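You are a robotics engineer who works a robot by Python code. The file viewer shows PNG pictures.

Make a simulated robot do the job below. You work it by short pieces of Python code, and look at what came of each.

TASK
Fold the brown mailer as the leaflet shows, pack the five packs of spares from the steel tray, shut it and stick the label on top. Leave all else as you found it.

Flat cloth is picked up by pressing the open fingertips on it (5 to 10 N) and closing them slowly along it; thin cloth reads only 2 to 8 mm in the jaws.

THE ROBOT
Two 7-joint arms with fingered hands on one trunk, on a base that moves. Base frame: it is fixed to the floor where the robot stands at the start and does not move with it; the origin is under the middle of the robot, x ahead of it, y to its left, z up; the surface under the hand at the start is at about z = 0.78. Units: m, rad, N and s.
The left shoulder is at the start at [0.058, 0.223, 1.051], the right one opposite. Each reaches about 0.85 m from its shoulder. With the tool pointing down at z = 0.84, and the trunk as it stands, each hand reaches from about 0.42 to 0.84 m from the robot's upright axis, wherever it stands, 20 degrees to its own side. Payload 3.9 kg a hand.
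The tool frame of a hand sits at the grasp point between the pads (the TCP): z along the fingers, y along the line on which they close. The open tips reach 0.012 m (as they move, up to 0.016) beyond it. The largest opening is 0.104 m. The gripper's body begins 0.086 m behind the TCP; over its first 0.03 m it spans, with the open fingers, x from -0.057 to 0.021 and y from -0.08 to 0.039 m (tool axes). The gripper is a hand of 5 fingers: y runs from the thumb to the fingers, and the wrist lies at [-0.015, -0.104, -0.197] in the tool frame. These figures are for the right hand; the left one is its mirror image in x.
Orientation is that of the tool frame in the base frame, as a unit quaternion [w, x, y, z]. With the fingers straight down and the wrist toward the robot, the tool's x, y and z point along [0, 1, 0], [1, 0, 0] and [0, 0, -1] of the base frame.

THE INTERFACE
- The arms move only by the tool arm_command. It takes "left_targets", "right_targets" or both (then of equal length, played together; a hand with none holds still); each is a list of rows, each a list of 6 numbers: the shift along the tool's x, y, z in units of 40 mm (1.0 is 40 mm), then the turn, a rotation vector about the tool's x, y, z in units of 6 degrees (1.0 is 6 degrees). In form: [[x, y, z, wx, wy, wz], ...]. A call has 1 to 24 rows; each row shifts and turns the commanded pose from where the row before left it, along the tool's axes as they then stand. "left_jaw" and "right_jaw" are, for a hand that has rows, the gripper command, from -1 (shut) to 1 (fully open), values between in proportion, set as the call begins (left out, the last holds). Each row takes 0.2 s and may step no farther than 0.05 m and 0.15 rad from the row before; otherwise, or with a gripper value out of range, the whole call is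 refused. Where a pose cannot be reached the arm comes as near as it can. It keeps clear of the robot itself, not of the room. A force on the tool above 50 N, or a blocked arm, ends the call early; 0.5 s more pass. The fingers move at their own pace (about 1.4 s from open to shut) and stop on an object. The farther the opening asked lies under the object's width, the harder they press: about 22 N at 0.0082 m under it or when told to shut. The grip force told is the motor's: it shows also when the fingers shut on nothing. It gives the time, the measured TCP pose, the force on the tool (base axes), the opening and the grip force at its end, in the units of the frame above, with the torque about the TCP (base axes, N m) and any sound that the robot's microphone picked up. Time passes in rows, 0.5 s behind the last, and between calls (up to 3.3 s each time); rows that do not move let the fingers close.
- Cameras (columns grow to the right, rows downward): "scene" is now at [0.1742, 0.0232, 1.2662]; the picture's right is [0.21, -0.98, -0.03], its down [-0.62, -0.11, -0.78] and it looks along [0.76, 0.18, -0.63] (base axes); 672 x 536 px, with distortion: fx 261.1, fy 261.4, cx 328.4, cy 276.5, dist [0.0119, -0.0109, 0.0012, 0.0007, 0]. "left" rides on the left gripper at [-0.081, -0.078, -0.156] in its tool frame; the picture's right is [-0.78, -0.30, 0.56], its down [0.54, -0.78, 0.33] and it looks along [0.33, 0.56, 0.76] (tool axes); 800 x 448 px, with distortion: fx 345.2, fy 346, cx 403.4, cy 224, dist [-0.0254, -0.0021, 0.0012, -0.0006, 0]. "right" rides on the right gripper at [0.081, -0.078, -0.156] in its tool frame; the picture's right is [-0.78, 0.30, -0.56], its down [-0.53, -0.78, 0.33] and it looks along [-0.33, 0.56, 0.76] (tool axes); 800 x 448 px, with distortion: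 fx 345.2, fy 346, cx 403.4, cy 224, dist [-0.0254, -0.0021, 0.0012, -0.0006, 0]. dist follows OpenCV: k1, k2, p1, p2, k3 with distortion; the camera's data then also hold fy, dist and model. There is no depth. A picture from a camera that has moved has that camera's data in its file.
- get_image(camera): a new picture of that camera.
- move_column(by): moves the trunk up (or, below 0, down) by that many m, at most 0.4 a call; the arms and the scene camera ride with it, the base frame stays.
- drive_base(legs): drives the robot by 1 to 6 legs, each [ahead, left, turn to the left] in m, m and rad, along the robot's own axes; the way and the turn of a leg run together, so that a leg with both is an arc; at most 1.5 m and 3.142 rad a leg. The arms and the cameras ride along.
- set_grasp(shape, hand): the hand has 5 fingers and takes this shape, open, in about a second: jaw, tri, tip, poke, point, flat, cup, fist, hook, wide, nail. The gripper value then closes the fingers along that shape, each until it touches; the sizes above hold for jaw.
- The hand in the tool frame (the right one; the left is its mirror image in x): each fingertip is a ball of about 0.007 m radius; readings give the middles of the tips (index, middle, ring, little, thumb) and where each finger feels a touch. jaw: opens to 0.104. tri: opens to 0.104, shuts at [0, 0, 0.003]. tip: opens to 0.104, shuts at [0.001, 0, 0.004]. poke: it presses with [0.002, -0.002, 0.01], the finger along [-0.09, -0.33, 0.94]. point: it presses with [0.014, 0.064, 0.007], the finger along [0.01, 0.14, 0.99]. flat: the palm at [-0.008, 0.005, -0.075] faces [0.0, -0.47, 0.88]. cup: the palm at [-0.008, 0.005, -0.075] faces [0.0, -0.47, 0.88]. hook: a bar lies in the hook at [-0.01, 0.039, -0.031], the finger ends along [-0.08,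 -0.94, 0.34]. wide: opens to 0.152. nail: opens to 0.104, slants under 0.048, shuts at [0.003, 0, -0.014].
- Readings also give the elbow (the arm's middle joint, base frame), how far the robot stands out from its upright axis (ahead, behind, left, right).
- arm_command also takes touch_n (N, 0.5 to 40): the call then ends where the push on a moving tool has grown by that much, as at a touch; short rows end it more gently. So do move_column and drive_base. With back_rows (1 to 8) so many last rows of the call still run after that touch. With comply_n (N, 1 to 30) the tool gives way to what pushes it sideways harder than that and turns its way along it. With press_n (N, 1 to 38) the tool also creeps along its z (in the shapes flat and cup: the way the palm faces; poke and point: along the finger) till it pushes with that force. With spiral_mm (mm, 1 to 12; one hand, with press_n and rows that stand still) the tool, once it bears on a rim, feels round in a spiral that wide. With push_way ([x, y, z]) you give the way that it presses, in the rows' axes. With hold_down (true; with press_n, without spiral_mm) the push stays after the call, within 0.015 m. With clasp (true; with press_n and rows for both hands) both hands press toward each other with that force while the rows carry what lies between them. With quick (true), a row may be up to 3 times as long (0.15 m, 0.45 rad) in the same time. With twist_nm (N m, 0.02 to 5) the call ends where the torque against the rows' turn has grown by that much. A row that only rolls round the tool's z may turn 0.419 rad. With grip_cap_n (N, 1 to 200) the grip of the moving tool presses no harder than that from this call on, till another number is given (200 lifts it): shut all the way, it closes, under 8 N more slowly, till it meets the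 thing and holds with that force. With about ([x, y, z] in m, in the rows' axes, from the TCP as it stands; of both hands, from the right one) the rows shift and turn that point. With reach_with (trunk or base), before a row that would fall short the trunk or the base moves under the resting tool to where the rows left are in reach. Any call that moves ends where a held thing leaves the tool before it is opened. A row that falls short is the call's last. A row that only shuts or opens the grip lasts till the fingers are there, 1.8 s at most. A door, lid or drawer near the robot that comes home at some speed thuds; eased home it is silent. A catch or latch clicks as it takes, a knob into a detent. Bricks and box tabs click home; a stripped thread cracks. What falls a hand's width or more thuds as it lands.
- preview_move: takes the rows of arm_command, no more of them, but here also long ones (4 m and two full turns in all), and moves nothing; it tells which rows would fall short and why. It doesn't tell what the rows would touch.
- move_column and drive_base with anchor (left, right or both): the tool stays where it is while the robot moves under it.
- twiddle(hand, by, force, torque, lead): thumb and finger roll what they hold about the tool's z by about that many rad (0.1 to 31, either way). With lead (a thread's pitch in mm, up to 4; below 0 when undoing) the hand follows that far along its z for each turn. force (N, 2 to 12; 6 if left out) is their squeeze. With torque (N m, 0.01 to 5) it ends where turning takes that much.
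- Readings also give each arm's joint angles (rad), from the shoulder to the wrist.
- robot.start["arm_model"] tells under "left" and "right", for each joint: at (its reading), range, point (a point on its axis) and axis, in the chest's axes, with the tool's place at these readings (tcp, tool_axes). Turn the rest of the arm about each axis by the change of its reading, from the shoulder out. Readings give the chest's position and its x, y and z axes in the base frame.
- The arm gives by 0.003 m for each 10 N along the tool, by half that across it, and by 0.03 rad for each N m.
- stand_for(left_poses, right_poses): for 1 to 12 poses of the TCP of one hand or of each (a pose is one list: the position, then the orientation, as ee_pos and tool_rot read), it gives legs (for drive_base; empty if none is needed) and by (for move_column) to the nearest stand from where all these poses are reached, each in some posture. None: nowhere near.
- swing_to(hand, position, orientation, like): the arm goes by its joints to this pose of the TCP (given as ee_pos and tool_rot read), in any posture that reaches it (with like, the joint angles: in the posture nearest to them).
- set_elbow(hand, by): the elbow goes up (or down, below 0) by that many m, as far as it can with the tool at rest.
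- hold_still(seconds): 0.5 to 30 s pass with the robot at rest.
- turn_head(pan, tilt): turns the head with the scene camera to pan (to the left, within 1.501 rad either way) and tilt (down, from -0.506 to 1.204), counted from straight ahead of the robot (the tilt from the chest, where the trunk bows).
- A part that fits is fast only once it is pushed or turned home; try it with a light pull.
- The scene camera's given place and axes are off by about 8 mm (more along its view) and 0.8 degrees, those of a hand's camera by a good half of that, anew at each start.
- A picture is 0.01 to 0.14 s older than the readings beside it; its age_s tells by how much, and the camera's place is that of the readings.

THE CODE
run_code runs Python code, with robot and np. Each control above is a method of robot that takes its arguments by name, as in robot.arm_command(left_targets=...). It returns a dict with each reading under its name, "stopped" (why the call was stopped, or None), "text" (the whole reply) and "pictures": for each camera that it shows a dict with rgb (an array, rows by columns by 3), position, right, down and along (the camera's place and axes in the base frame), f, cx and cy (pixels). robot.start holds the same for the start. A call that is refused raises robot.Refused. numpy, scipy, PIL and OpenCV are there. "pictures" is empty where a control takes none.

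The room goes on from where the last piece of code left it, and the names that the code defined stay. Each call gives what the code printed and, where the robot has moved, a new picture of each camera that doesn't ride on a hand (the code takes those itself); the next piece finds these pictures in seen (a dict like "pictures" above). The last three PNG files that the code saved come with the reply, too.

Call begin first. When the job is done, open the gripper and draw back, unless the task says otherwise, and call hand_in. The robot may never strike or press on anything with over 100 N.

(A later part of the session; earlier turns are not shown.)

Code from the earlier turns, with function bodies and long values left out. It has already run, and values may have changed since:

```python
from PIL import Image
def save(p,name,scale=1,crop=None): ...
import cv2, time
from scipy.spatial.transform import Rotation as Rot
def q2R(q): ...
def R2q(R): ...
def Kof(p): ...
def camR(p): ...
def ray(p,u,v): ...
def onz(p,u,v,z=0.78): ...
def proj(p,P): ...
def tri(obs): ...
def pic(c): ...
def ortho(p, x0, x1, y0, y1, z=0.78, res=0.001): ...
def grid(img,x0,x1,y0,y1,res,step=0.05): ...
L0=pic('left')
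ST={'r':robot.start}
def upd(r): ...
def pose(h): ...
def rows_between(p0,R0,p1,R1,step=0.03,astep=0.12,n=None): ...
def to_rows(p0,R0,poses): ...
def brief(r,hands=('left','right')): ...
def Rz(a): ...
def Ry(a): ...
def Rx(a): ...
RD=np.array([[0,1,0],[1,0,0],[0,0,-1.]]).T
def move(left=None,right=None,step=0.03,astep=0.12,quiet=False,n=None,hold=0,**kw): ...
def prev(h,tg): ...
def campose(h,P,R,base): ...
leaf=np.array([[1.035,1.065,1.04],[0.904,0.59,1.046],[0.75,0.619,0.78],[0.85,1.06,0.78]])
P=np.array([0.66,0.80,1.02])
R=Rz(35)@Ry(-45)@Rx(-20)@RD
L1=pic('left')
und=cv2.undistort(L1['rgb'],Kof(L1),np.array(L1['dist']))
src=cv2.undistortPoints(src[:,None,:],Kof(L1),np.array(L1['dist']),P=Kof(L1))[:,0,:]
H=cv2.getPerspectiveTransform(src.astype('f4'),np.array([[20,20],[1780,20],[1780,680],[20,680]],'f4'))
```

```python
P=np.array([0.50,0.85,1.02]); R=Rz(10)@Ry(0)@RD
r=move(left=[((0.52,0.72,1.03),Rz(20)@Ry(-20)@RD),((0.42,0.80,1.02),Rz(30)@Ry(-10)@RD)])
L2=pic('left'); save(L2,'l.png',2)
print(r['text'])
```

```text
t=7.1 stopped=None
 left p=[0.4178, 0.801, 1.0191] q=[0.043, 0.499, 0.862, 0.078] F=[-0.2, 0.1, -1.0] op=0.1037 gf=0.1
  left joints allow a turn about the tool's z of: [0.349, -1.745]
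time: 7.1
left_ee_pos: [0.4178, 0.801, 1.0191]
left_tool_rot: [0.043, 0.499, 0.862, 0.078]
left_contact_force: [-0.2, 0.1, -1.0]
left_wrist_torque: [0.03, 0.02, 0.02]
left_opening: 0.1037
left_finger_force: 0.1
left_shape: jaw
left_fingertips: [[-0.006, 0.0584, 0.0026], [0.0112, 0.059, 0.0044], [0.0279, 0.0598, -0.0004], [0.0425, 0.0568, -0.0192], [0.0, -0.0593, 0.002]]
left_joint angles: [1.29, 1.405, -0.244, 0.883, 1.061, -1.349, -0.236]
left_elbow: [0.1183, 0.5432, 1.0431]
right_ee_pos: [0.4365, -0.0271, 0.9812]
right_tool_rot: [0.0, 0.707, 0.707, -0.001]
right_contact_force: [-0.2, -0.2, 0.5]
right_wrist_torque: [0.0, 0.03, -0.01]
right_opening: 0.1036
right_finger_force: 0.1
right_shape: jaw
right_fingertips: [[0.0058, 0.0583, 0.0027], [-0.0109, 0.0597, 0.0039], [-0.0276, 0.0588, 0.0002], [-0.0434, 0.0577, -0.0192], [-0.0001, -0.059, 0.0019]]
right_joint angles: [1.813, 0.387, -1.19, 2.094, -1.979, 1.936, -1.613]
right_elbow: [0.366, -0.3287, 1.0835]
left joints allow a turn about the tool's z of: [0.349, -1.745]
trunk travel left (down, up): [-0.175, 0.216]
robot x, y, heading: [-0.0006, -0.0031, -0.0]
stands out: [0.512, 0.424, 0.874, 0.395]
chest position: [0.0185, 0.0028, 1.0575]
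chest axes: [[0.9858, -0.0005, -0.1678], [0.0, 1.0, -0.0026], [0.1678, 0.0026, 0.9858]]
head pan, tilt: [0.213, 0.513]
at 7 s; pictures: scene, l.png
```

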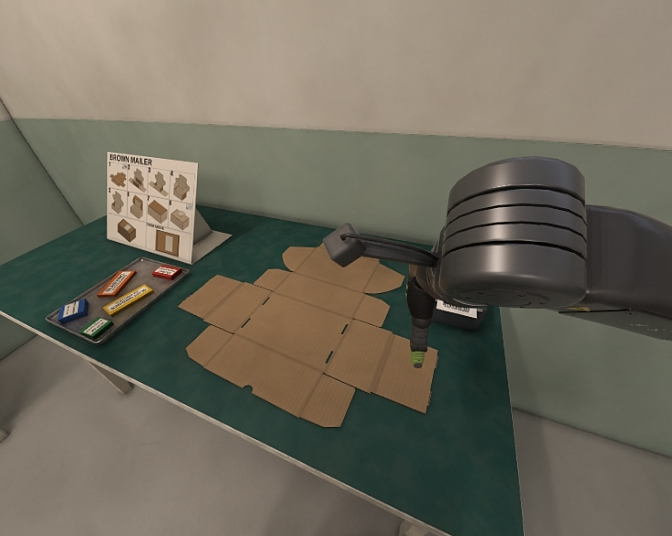

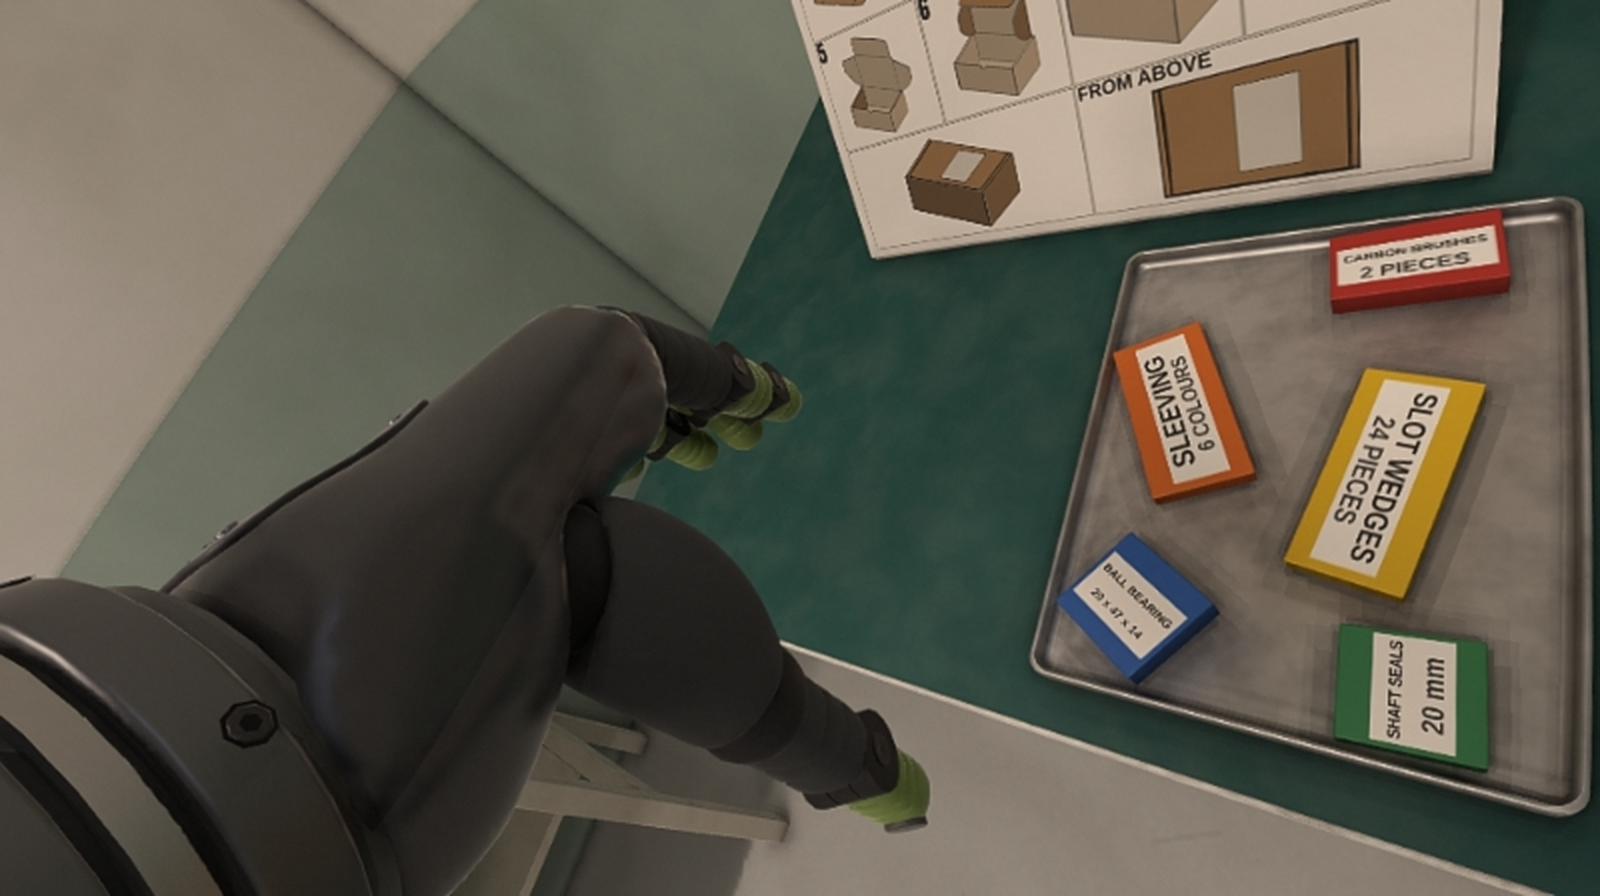

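```python
r=move(left=((0.42,0.55,1.0),Rz(0)@RD),right=((0.55,-0.27,0.98),Rz(-20)@Ry(-10)@RD))
R1=pic('right'); save(R1,'r.png',2)
print(r['right_joint angles'],r['left_joint angles'])
```

```text
t=10.0 stopped=None
 left p=[0.4209, 0.548, 1.0021] q=[0.003, 0.708, 0.707, -0.002] F=[-0.3, 0.2, 0.3] op=0.1037 gf=0.0
 right p=[0.5484, -0.2715, 0.9812] q=[0.07, 0.816, 0.572, 0.05] F=[-0.4, -0.4, 0.7] op=0.1036 gf=0.0
  left joints allow a turn about the tool's z of: [1.047, -3.316]
  right joints allow a turn about the tool's z of: [5.236, -0.873]
[1.876, 0.984, -1.395, 2.009, -2.173, 1.611, -1.852] [0.963, 1.775, -0.489, 1.676, 1.752, -1.225, 0.01]
at 10 s; pictures: scene, r.png
```

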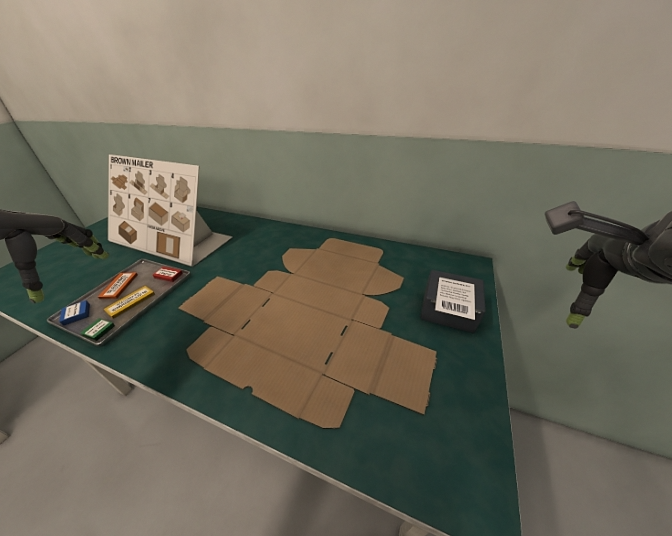

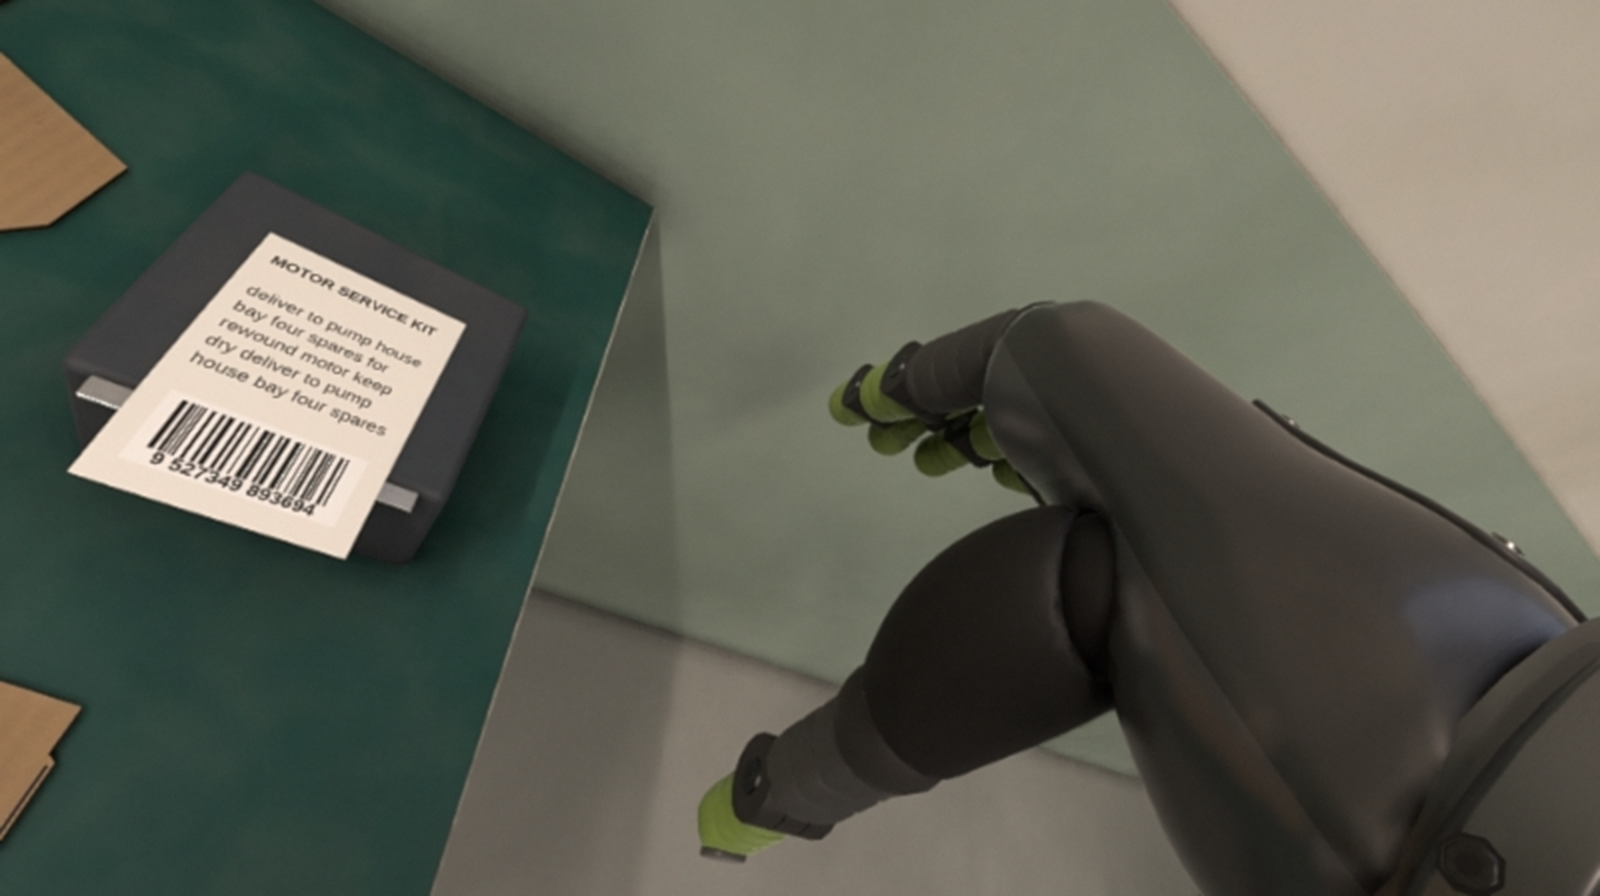

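```python
r=upd(robot.turn_head(pan=0.4,tilt=1.15))
S1=pic('scene'); save(S1,'s.png',2)
b=(-0.3,1.05,-0.5,1.3)
Image.fromarray(grid(ortho(S1,*b,z=0.0,res=0.002),*b,0.002,0.1)).save('o.png')
```

```text
at 11 s; pictures: scene, s.png, o.png
```

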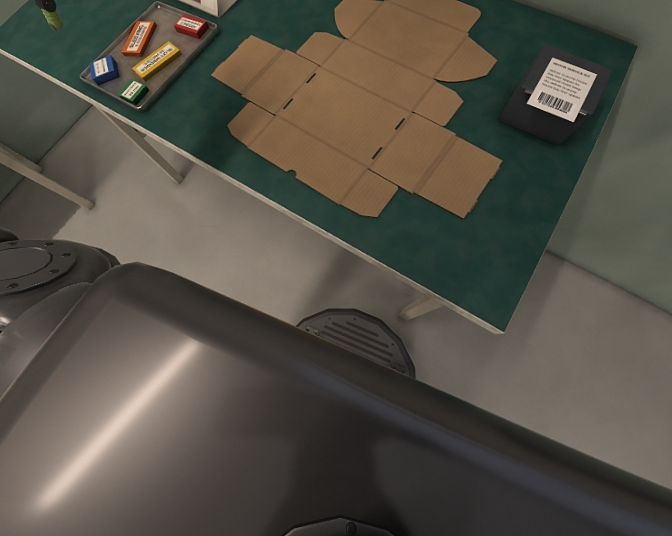

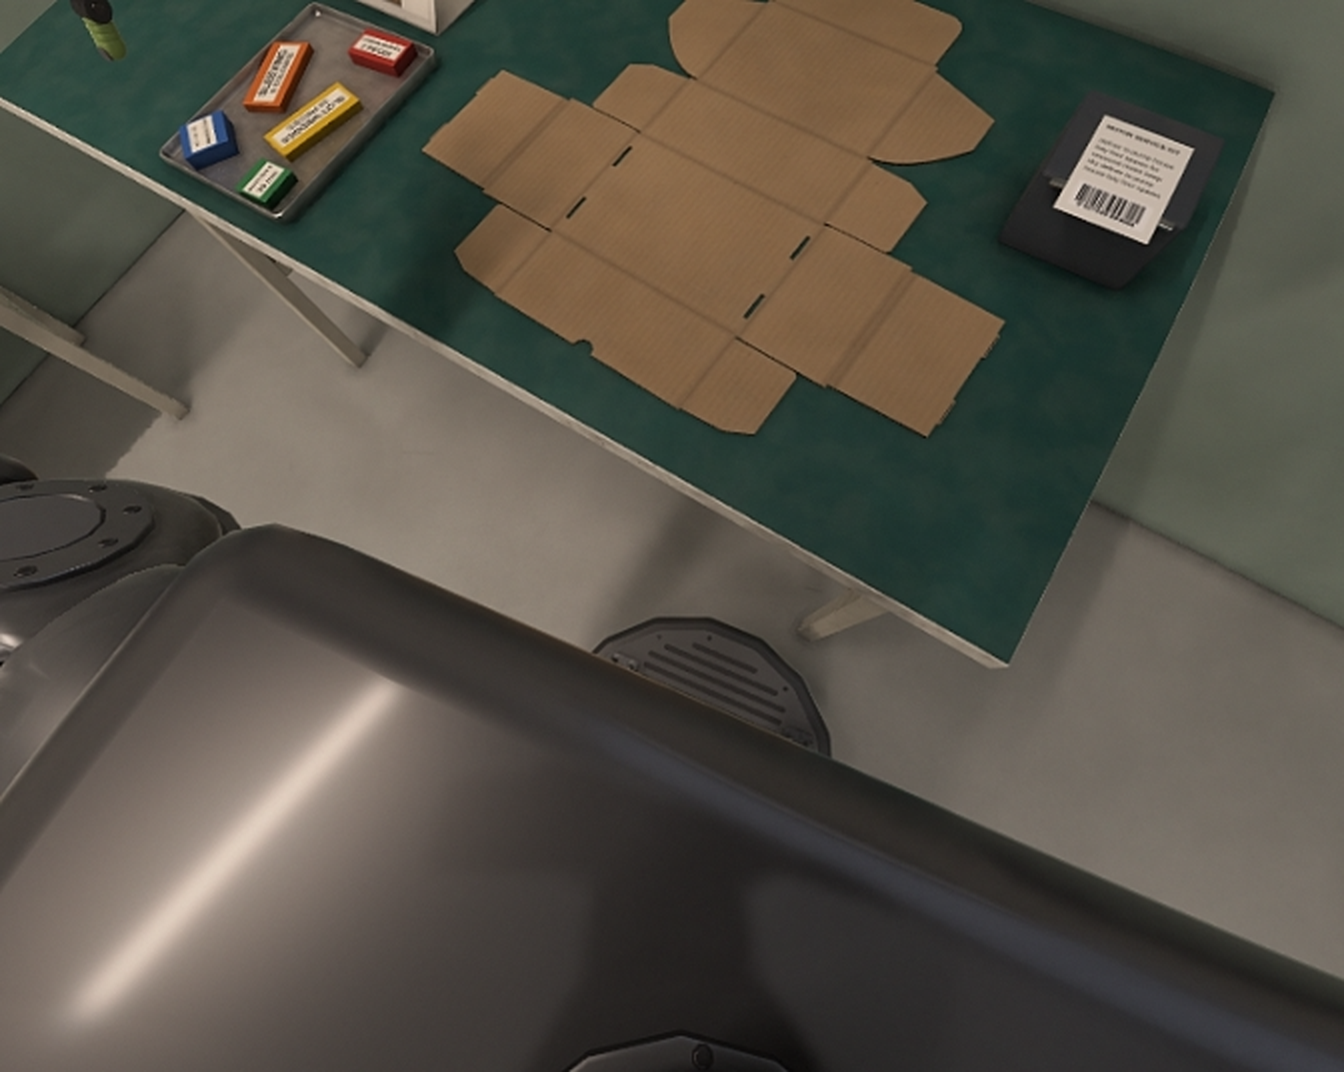

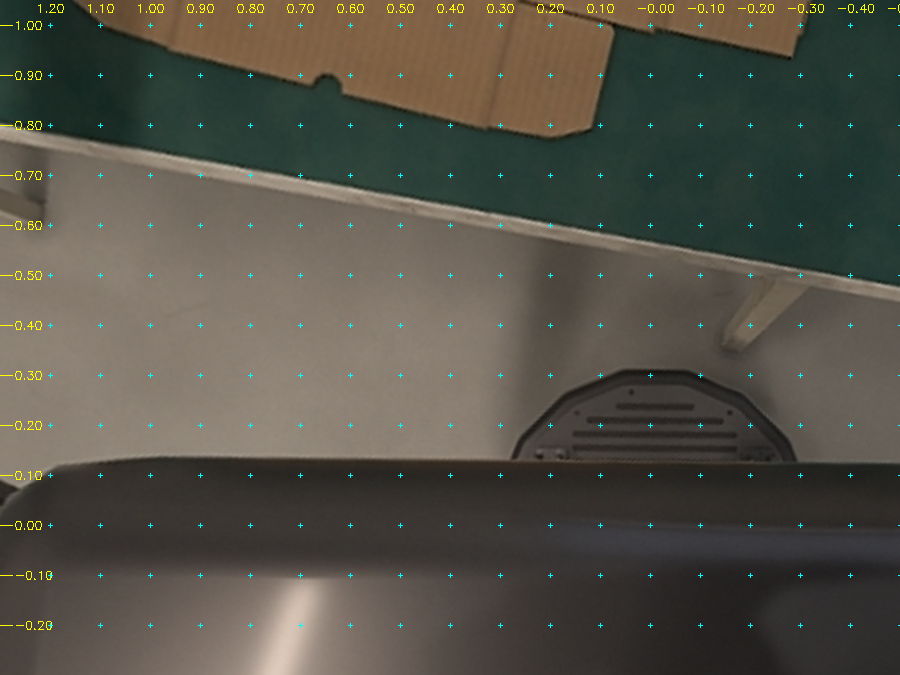

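```python
r=move(left=((0.42,0.33,1.02),RD),right=((0.42,-0.33,1.02),RD))
r=upd(robot.drive_base(legs=[[0.0,0.17,0.0],[0.02,0.165,-0.22]]))
brief(r); print(r['robot x, y, heading'], r['stands out'])
r=upd(robot.turn_head(pan=0.0,tilt=0.75))
S2=pic('scene'); save(S2,'s.png',2)
```

```text
t=14.2 stopped=None
 left p=[0.4206, 0.3315, 1.019] q=[-0.002, 0.707, 0.707, 0.001] F=[-0.1, -1.1, 0.7] op=0.1037 gf=0.1
 right p=[0.4184, -0.3318, 1.0181] q=[0.004, 0.708, 0.707, 0.0] F=[0.0, 0.6, -0.3] op=0.1036 gf=0.1
  left joints allow a turn about the tool's z of: [3.316, -2.443]
  right joints allow a turn about the tool's z of: [4.887, -0.524]
t=17.3 stopped=None
 left p=[0.5199, 0.5591, 1.0193] q=[-0.001, 0.778, 0.628, 0.0] F=[-0.1, -0.2, 0.7] op=0.1037 gf=0.0
 right p=[0.3758, -0.0898, 1.0196] q=[0.002, 0.779, 0.627, 0.001] F=[-0.9, -0.5, -0.4] op=0.1036 gf=0.2
[0.0352, 0.3249, -0.216] [0.497, 0.424, 0.605, 0.612]
at 19 s; pictures: scene, s.png
```

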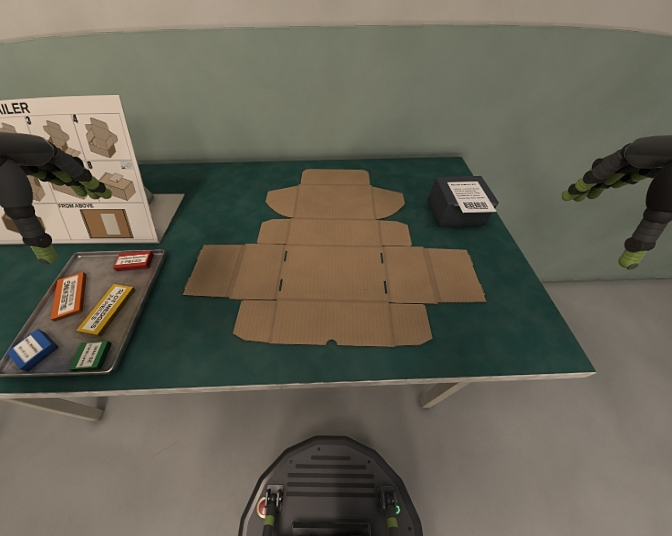

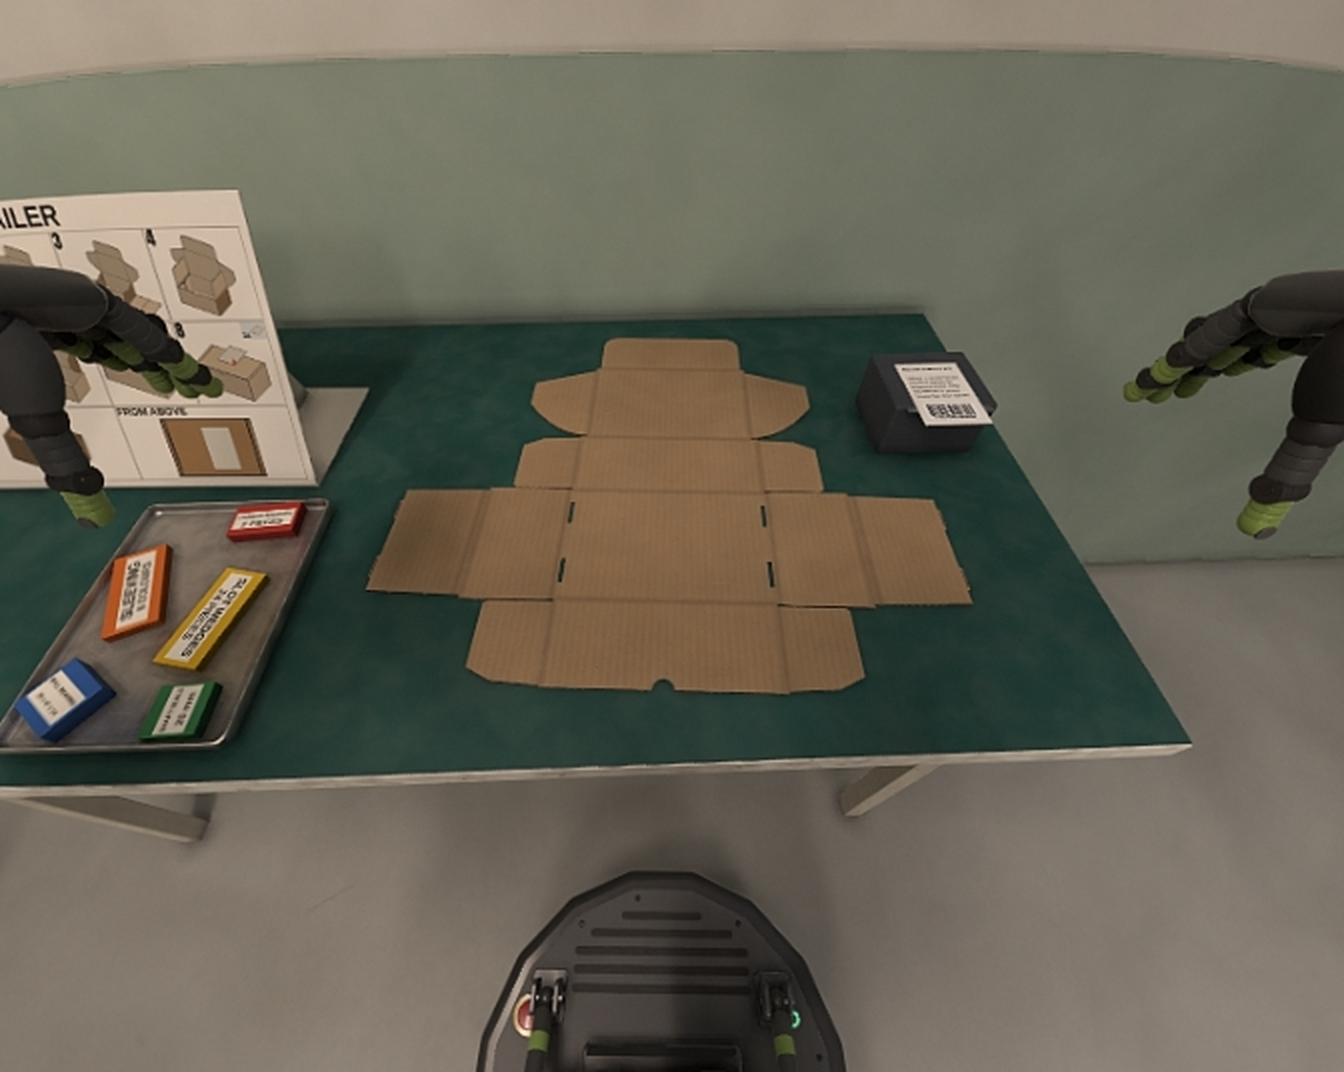

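```python
BX={'o':np.array([0.555,0.207,0.78]),'a':-13.0}
def B(u,v,w): return BX['o']+Rz(BX['a'])@np.array([u,v,w],float)
def Binv(P): return Rz(-BX['a'])@(np.array(P,float)-BX['o'])
def BR(R): return Rz(BX['a'])@R
def tips(h,r=None):
    r=r or ST['r']; P=np.array(r[h+'_ee_pos']);R=q2R(r[h+'_tool_rot'])
    return P+np.array(r[h+'_fingertips'])@R.T
r=move(left=(B(-0.03,0.10,0.2),BR(Rz(-70)@RD)),right=(B(-0.03,-0.10,0.2),BR(Rz(70)@RD)))
ims=[]
for a,b_ in(('nail','point'),('poke','flat'),('hook','tip')):
    r=upd(robot.set_grasp(shape=a,hand='left')); r=upd(robot.set_grasp(shape=b_,hand='right'))
    print(a,r['left_fingertips'],r['left_opening']); print(b_,r['right_fingertips'],r['right_opening'])
    ims.append(pic('scene')['rgb'][20:300,36:636])
Image.fromarray(np.vstack(ims)).resize((1200,1680),Image.LANCZOS).save('s.png')
print(r['left_joint angles'],r['right_joint angles'])
```

```text
t=21.6 stopped=None
 left p=[0.5417, 0.3554, 0.9842] q=[-0.004, 0.985, 0.172, -0.002] F=[0.3, 0.1, 0.9] op=0.1037 gf=0.1
 right p=[0.4691, 0.0641, 0.9893] q=[0.001, 0.434, 0.901, 0.0] F=[0.3, -0.6, 0.8] op=0.1036 gf=0.0
  right hand out of reach, approached as far as the arm can: row 9 (row 9: joint 7 at its end (1 is at the shoulder); short by 0.021 m and 0.105 rad)
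  left joints allow a turn about the tool's z of: [2.618, -3.316]
  right joints allow a turn about the tool's z of: [6.283, 0.0]
nail [[-0.0009, 0.0579, 0.0021], [0.0093, -0.0041, -0.0469], [0.0252, -0.0065, -0.0558], [0.0353, -0.0085, -0.0617], [0.0003, -0.0604, 0.0023]] 0.1041
point [[0.0142, 0.0671, -0.0019], [-0.0099, -0.0081, -0.052], [-0.025, -0.0106, -0.0592], [-0.0377, -0.0107, -0.0617], [0.0172, 0.0343, -0.0266]] 0.0002
poke [[-0.0031, -0.0003, 0.0033], [0.0093, -0.0027, -0.0468], [0.0254, -0.0071, -0.0542], [0.0372, -0.0093, -0.0625], [-0.006, -0.0021, -0.0414]] 0.0
flat [[0.012, 0.0936, -0.0213], [-0.0114, 0.0971, -0.0128], [-0.0324, 0.0909, -0.0179], [-0.0558, 0.0667, -0.0275], [0.0409, 0.056, -0.0469]] 0.0961
hook [[-0.008, 0.0326, -0.0164], [0.0095, 0.0374, -0.0101], [0.028, 0.0312, -0.0161], [0.0465, 0.022, -0.03], [-0.0496, 0.0494, -0.0424]] 0.0399
tip [[0.0004, 0.058, 0.0008], [-0.0091, -0.0036, -0.0446], [-0.0233, -0.0074, -0.053], [-0.0381, -0.0092, -0.0565], [0.0088, -0.0531, 0.0045]] 0.0937
[1.421, 0.688, -0.677, 1.874, 1.485, -1.653, 0.03] [1.634, 0.909, -0.976, 1.943, -1.534, 1.429, -3.002]
at 29 s; pictures: scene, s.png
```

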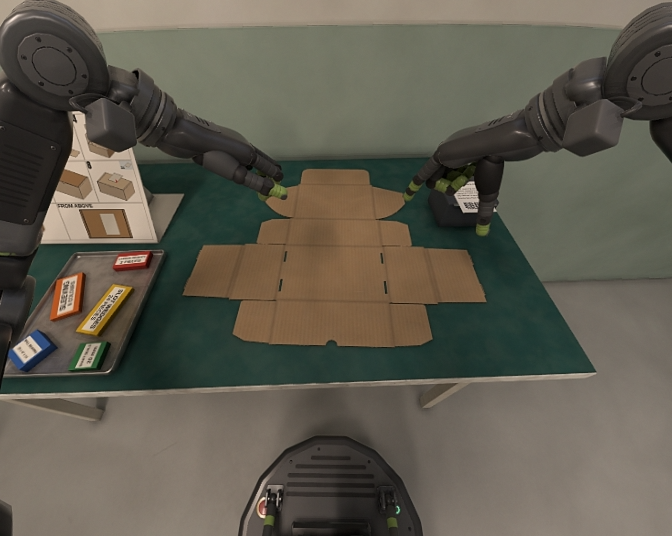

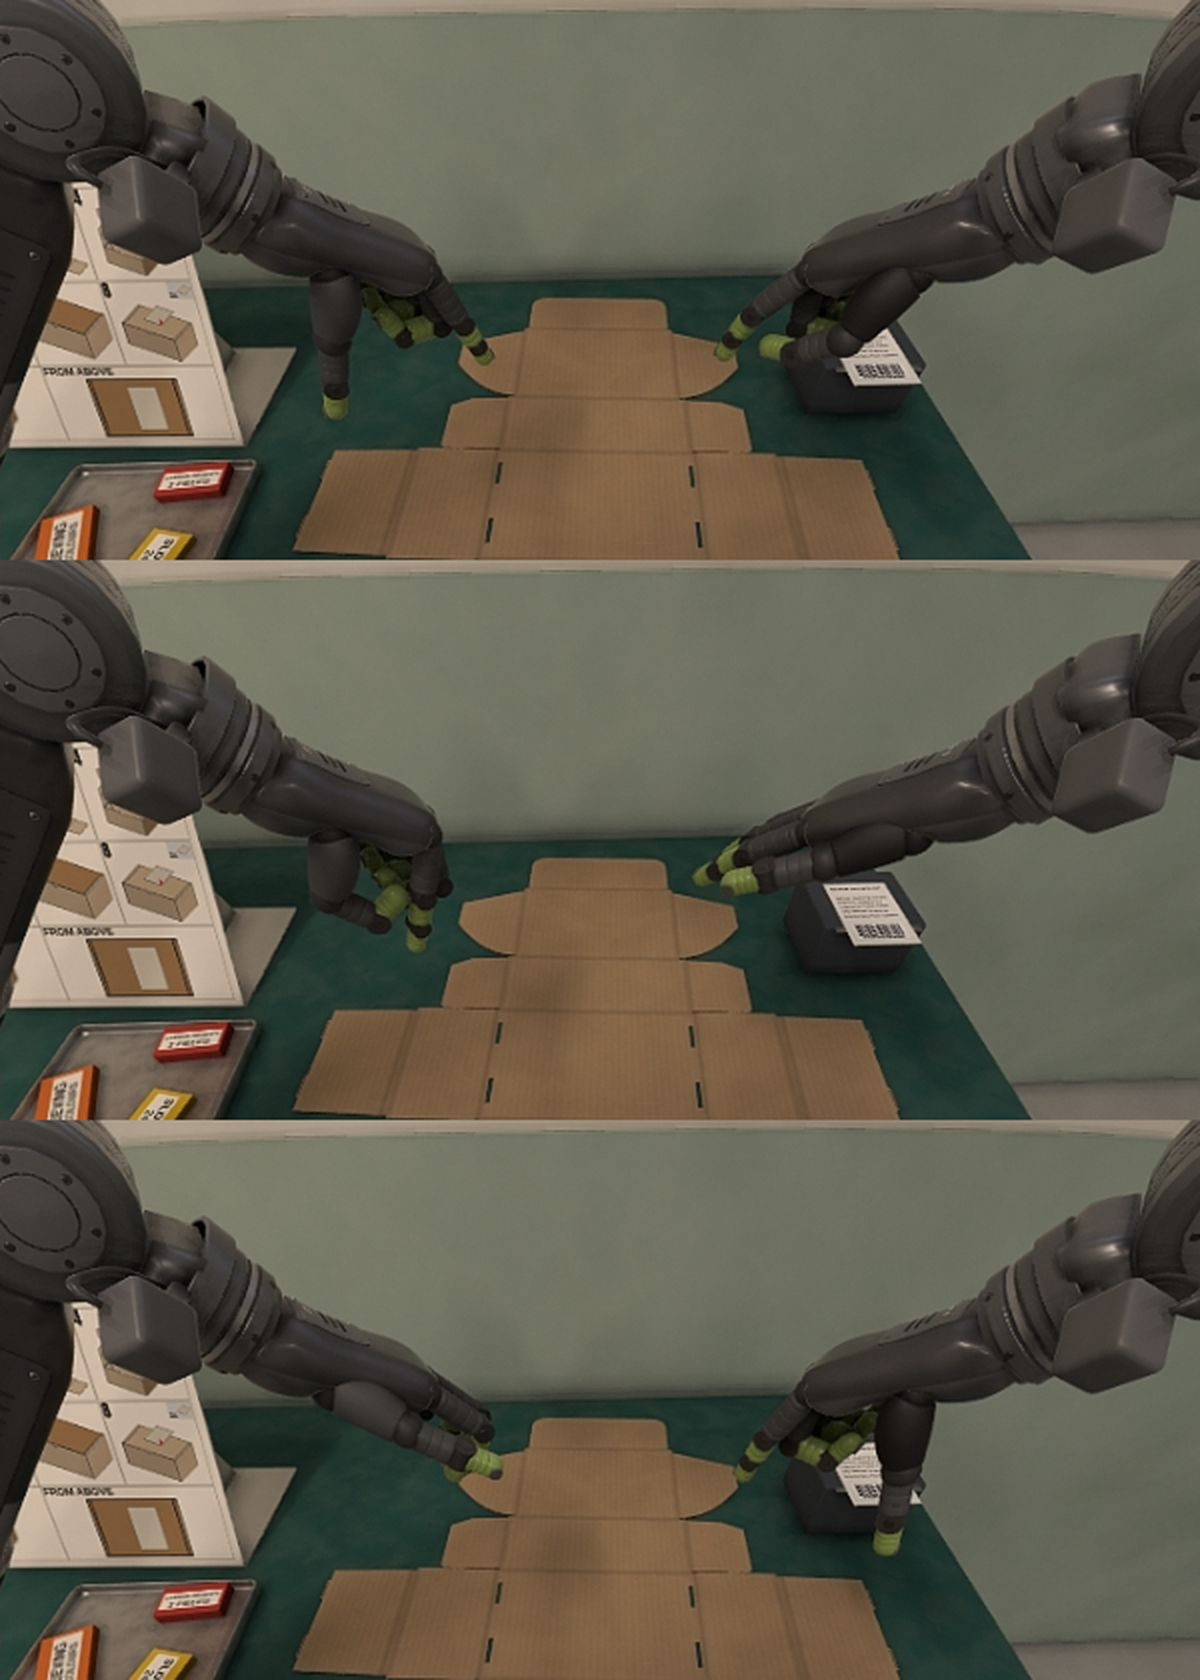

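```python
AM=robot.start['arm_model']
def fk(h,q,r=None,pts=False):
    r=r or ST['r']; m=AM[h]
    R=np.eye(3); t=np.zeros(3); out=[]; axs=[]
    for i in range(7):
        a=np.array(m['axis'][i]); a=a/np.linalg.norm(a); p=np.array(m['point'][i])
        out.append(R@p+t); axs.append(R@a)
        Ri=Rot.from_rotvec(a*(q[i]-m['at'][i])).as_matrix()
        t=t+R@(p-Ri@p); R=R@Ri
    C=np.array(r['chest axes']).T; c=np.array(r['chest position'])
    P=C@(R@np.array(m['tcp'])+t)+c; RR=C@R@np.array(m['tool_axes']).T
    if pts: return P,RR,np.array(out)@C.T+c,np.array(axs)@C.T
    return P,RR
for h in('left','right'):
    print(fk(h,r[h+'_joint angles'])[0],r[h+'_ee_pos'])
q=r['left_joint angles']
print([Binv(fk(h,q)[0]) for h in('left','right')], fk('left',q)[1], fk('right',q)[1])
r=move(right=(B(-0.08,-0.25,0.25),BR(Rz(40)@RD)))
r=upd(robot.swing_to(hand='right',position=list(B(-0.08,-0.25,0.25)),orientation=R2q(BR(Rz(40)@RD)),like=[1.2,1.0,-0.6,1.9,1.5,-1.5,0.0]))
brief(r); print(r['right_joint angles'])
```

```text
[0.54065905 0.35426537 0.98529307] [0.5418, 0.3554, 0.9842]
[0.46870773 0.06313862 0.98967128] [0.4694, 0.0642, 0.9893]
[array([-0.04710089,  0.14026496,  0.20529307]), array([-0.04397491, -0.13639262,  0.20483613])] [[ 9.40953834e-01  3.38654663e-01 -6.69887739e-04]
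 [ 3.38589681e-01 -9.40856842e-01  7.83219570e-03]
 [ 2.09159231e-03 -7.64520796e-03 -9.99975945e-01]] [[-7.13307797e-01  7.00839145e-01 -3.31586989e-03]
 [ 7.00804604e-01  7.13300890e-01 -3.15301157e-03]
 [ 1.50810431e-04 -4.50646614e-03 -9.99963252e-01]]
t=32.7 stopped=None
 right p=[0.4196, -0.0218, 1.0321] q=[0.0, 0.523, 0.852, -0.001] F=[0.9, 0.0, 0.5] op=0.0925 gf=0.1
  right joints allow a turn about the tool's z of: [5.934, 0.0]
t=37.5 stopped=None
 left p=[0.5413, 0.3553, 0.9846] q=[-0.003, 0.985, 0.172, -0.001] F=[-0.4, -0.8, 0.2] op=0.0399 gf=0.1
 right p=[0.4198, -0.0188, 1.0295] q=[-0.002, 0.522, 0.853, -0.001] F=[0.0, 0.5, -0.5] op=0.0925 gf=0.1
[1.702, 1.148, -0.904, 1.981, 1.709, -1.52, 0.185]
at 38 s; pictures: scene
```

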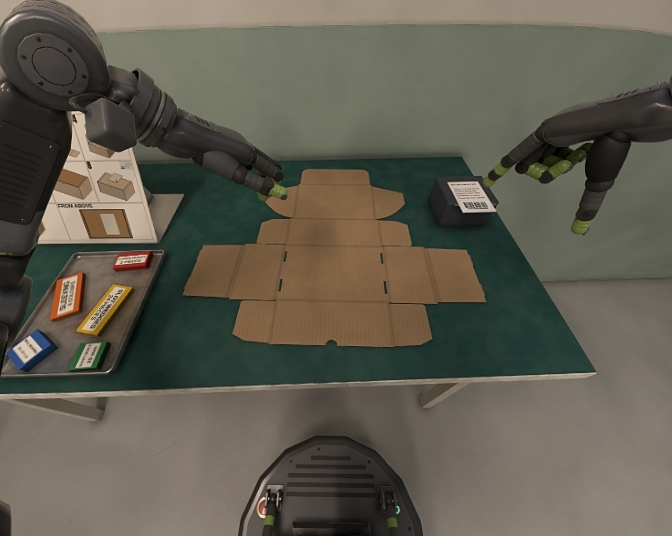

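```python
r=upd(robot.set_grasp(shape='nail',hand='left')); r=upd(robot.set_grasp(shape='nail',hand='right'))
r=move(left=(B(-0.03,0.06,0.16),BR(Rz(-70)@RD)),right=(B(-0.03,-0.06,0.16),BR(Rz(70)@RD)),left_jaw=0.3,right_jaw=0.3)
Z=[[0]*6]
ims=[];ims2=[]
for j in(0.3,0.0,-0.2,-0.5,-0.8,-1):
    r=upd(robot.arm_command(left_targets=Z*2,right_targets=Z*2,left_jaw=j,right_jaw=j))
    print(j,r['right_opening'],r['right_fingertips'][0],r['right_fingertips'][4],r['left_fingertips'][0],r['left_fingertips'][4],r['right_ee_pos'])
    ims.append(pic('right')['rgb'][130:430,250:650])
    ims2.append(pic('scene')['rgb'][110:260,230:430])
Image.fromarray(np.vstack([np.hstack(ims[:3]),np.hstack(ims[3:])])).resize((1800,900),Image.LANCZOS).save('r.png')
Image.fromarray(np.vstack([np.hstack(ims2[:3]),np.hstack(ims2[3:])])).resize((1800,900),Image.LANCZOS).save('s.png')
print(r['left_joint angles'],r['right_joint angles'])
```

```text
t=43.8 stopped=None
 left p=[0.5401, 0.2718, 0.9436] q=[0.001, 0.998, 0.059, 0.003] F=[0.0, 0.2, 0.5] op=0.0673 gf=0.0
 right p=[0.5152, 0.1548, 0.942] q=[0.002, 0.285, 0.958, 0.001] F=[-0.7, 0.3, 0.2] op=0.0668 gf=0.1
  left joints allow a turn about the tool's z of: [2.443, -3.491]
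  right joints allow a turn about the tool's z of: [3.491, -2.618]
0.3 0.0668 [0.0001, 0.041, 0.0008] [-0.0008, -0.0405, -0.0001] [0.0002, 0.04, 0.0011] [0.0014, -0.041, 0.0] [0.515, 0.1546, 0.9418]
0.0 0.052 [0.0003, 0.0306, -0.011] [0.0002, -0.0336, -0.0125] [-0.0001, 0.0318, -0.0115] [0.0, -0.0338, -0.0122] [0.513, 0.1537, 0.9424]
-0.2 0.0406 [0.0023, 0.0269, -0.0134] [0.0012, -0.0289, -0.0139] [-0.0014, 0.0268, -0.0144] [-0.0014, -0.0286, -0.0155] [0.5143, 0.155, 0.9419]
-0.5 0.0255 [0.0018, 0.0196, -0.0137] [0.0017, -0.0207, -0.0144] [-0.0021, 0.0207, -0.0129] [-0.0018, -0.0216, -0.0147] [0.5143, 0.1554, 0.9422]
-0.8 0.0111 [0.0034, 0.0134, -0.014] [0.0031, -0.0132, -0.0157] [-0.0031, 0.0124, -0.0144] [-0.0008, -0.0127, -0.0152] [0.5143, 0.1554, 0.9422]
-1 0.0002 [0.0038, 0.0033, -0.0139] [0.0033, -0.0071, -0.0156] [-0.0046, 0.0035, -0.0139] [-0.0021, -0.0056, -0.0168] [0.5143, 0.1554, 0.9422]
[1.401, 0.492, -0.798, 1.747, 1.433, -1.56, -0.143] [1.578, 0.63, -1.066, 1.766, 1.587, -1.349, -0.112]
at 51 s; pictures: scene, r.png, s.png
```

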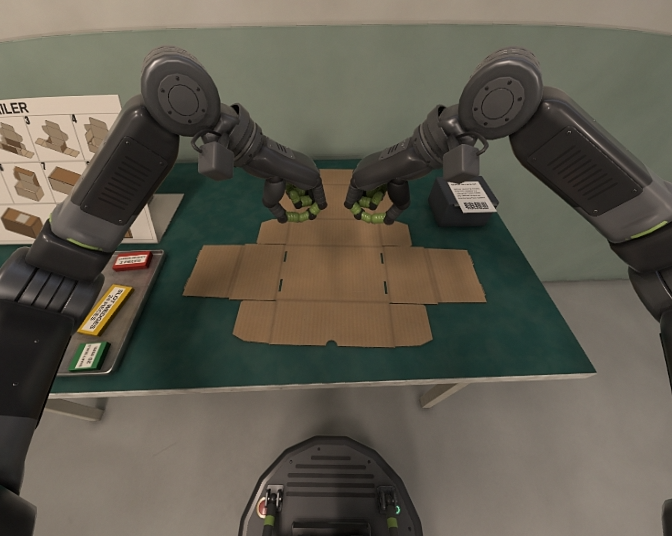

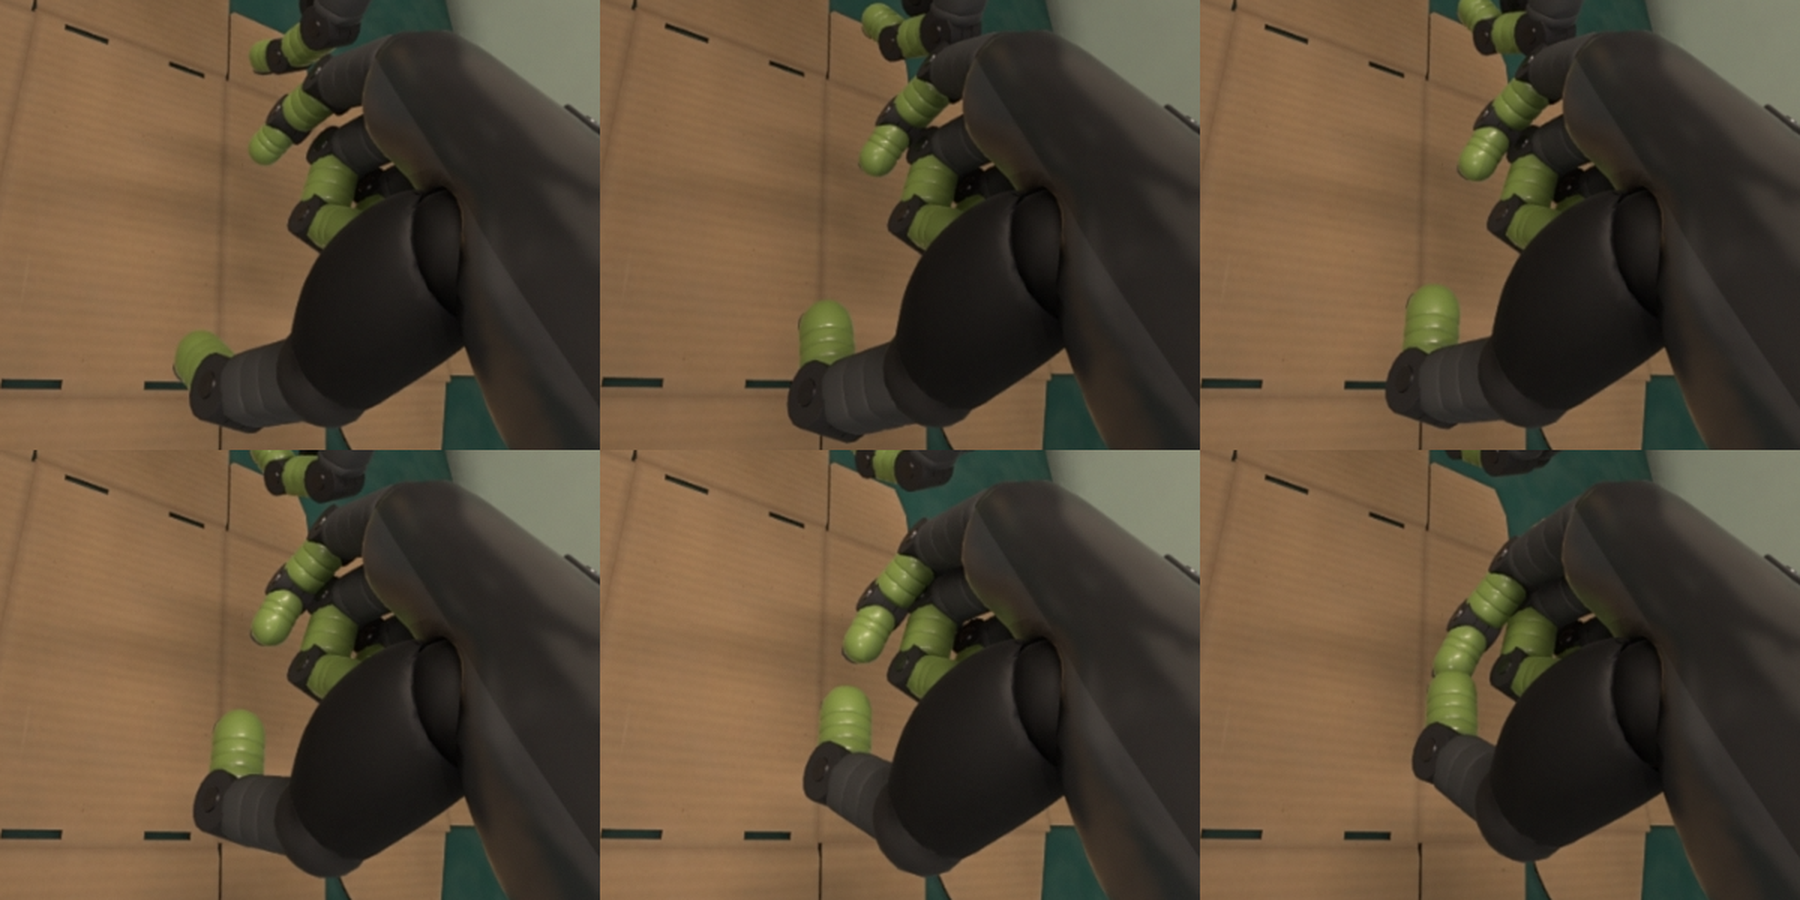

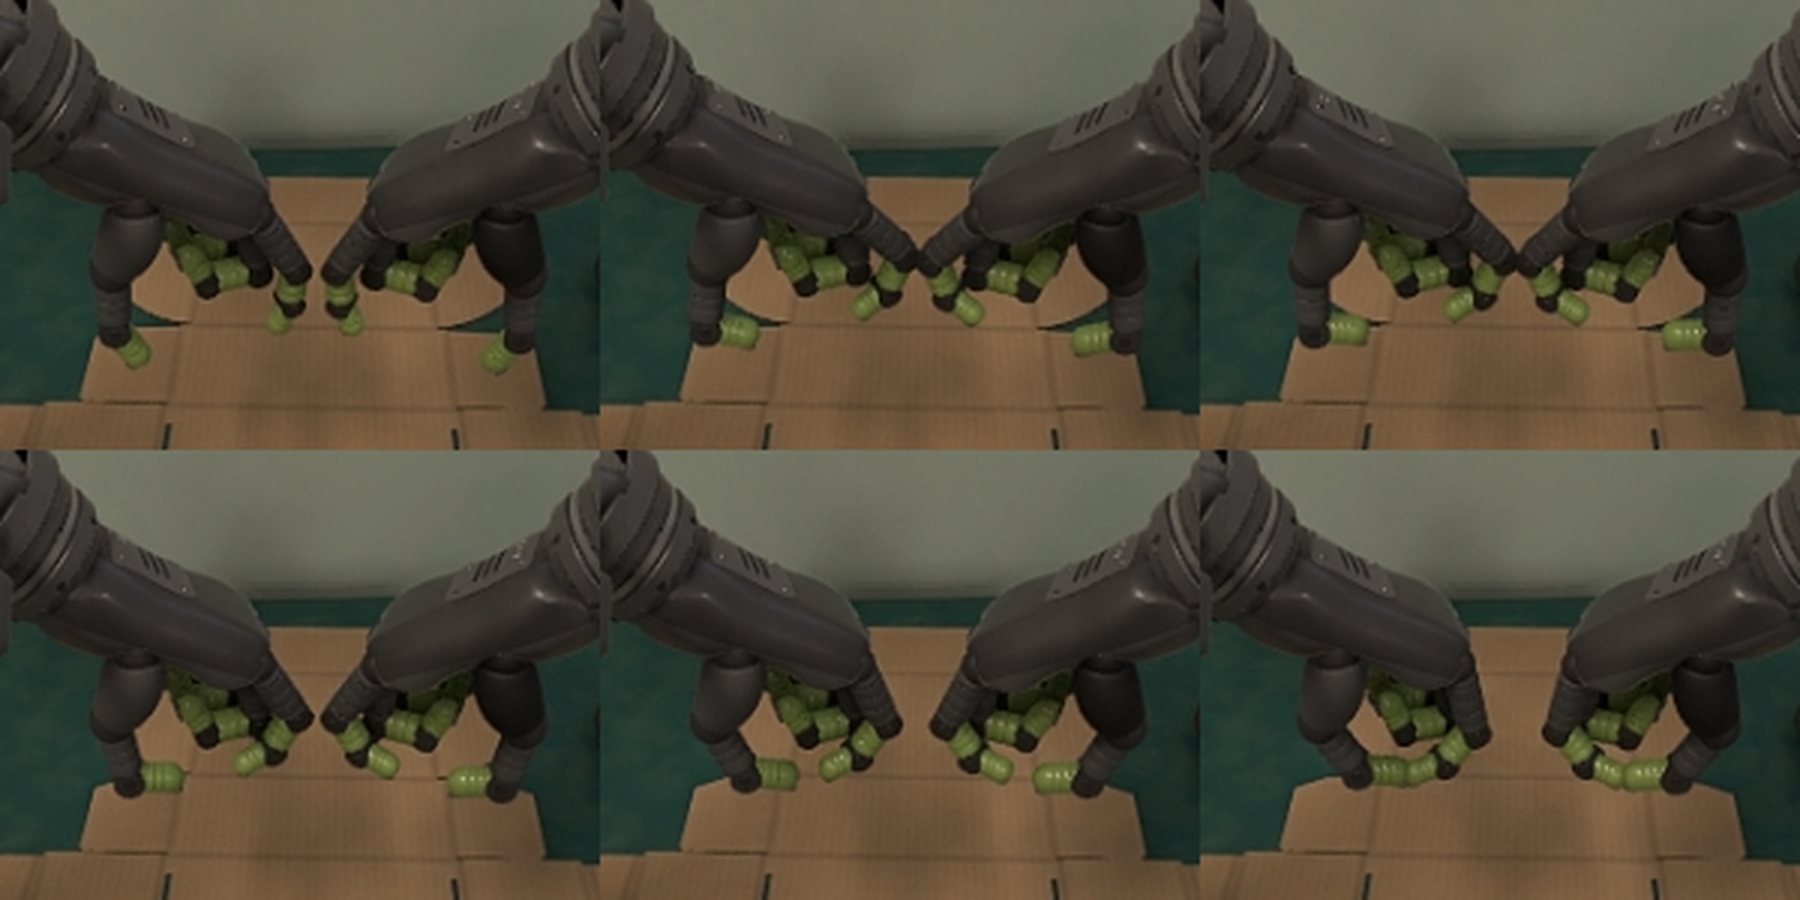

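```python
VW=[]
def snap(cs=('left','right','scene')):
    out={}
    for c in cs:
        p=dict(pic(c)); p['cam']=c; out[c]=p
    return out
views=[((0.0,0.20,0.17,-10),(0.0,-0.20,0.17,10)),((0.10,0.13,0.22,-60),(0.10,-0.13,0.22,60)),((-0.08,0.22,0.12,20),(-0.08,-0.22,0.12,-20)),((0.12,0.17,0.12,-100),(0.12,-0.17,0.12,100))]
for a,b_ in views:
    r=move(left=(B(*a[:3]),BR(Rz(a[3])@RD)),right=(B(*b_[:3]),BR(Rz(b_[3])@RD)),hold=2)
    s=snap(); VW+=list(s.values())
Image.fromarray(np.vstack([np.hstack([VW[3*i]['rgb'],VW[3*i+1]['rgb']]) for i in range(4)])).save('v.png')
```

```text
t=53.7 stopped=None
 left p=[0.5998, 0.4009, 0.9499] q=[0.0, 0.834, 0.551, -0.002] F=[-0.6, 0.1, 0.5] op=0.0001 gf=21.7
 right p=[0.5094, 0.0134, 0.9487] q=[-0.002, 0.727, 0.687, 0.001] F=[0.5, 0.5, -0.4] op=0.0002 gf=21.7
  left_mean force: [0.4, 0.38, -0.05]
  right_mean force: [0.21, -0.26, -0.15]
  left joints allow a turn about the tool's z of: [3.142, -2.618]
  right joints allow a turn about the tool's z of: [2.618, -3.316]
t=56.8 stopped=None
 left p=[0.6814, 0.3125, 0.9991] q=[-0.001, 0.989, 0.147, 0.001] F=[0.7, 0.4, 0.3] op=0.0001 gf=22.4
 right p=[0.6221, 0.0592, 1.0028] q=[0.002, 0.365, 0.931, 0.0] F=[0.2, 0.7, 0.0] op=0.0002 gf=21.9
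  left_mean force: [0.03, -0.27, 0.21]
  right_mean force: [0.42, 0.01, 0.23]
  left joints allow a turn about the tool's z of: [0.698, -2.793]
  right joints allow a turn about the tool's z of: [2.793, -0.698]
t=60.7 stopped=None
 left p=[0.5271, 0.4387, 0.9002] q=[-0.001, 0.663, 0.749, -0.001] F=[0.8, 0.4, 0.4] op=0.0001 gf=21.8
 right p=[0.4291, 0.0081, 0.8971] q=[0.0, 0.879, 0.477, 0.001] F=[-1.0, 1.1, 0.0] op=0.0002 gf=21.8
  left_mean force: [-0.54, 0.12, -0.33]
  right_mean force: [-0.27, -0.34, 0.05]
  left joints allow a turn about the tool's z of: [4.363, -1.571]
  right joints allow a turn about the tool's z of: [1.745, -4.363]
t=66.7 stopped=None
 left p=[0.7109, 0.3463, 0.9014] q=[-0.001, 0.98, -0.201, 0.0] F=[-0.1, 0.5, 0.5] op=0.0001 gf=22.0
 right p=[0.6332, 0.0164, 0.8992] q=[-0.003, 0.024, 1.0, 0.0] F=[-0.1, -0.1, 0.3] op=0.0002 gf=22.1
  left_mean force: [-0.18, 0.06, -0.1]
  right_mean force: [-0.02, -0.11, -0.23]
  left joints allow a turn about the tool's z of: [0.0, -3.491]
  right joints allow a turn about the tool's z of: [3.491, 0.0]
at 68 s; pictures: scene, v.png
```

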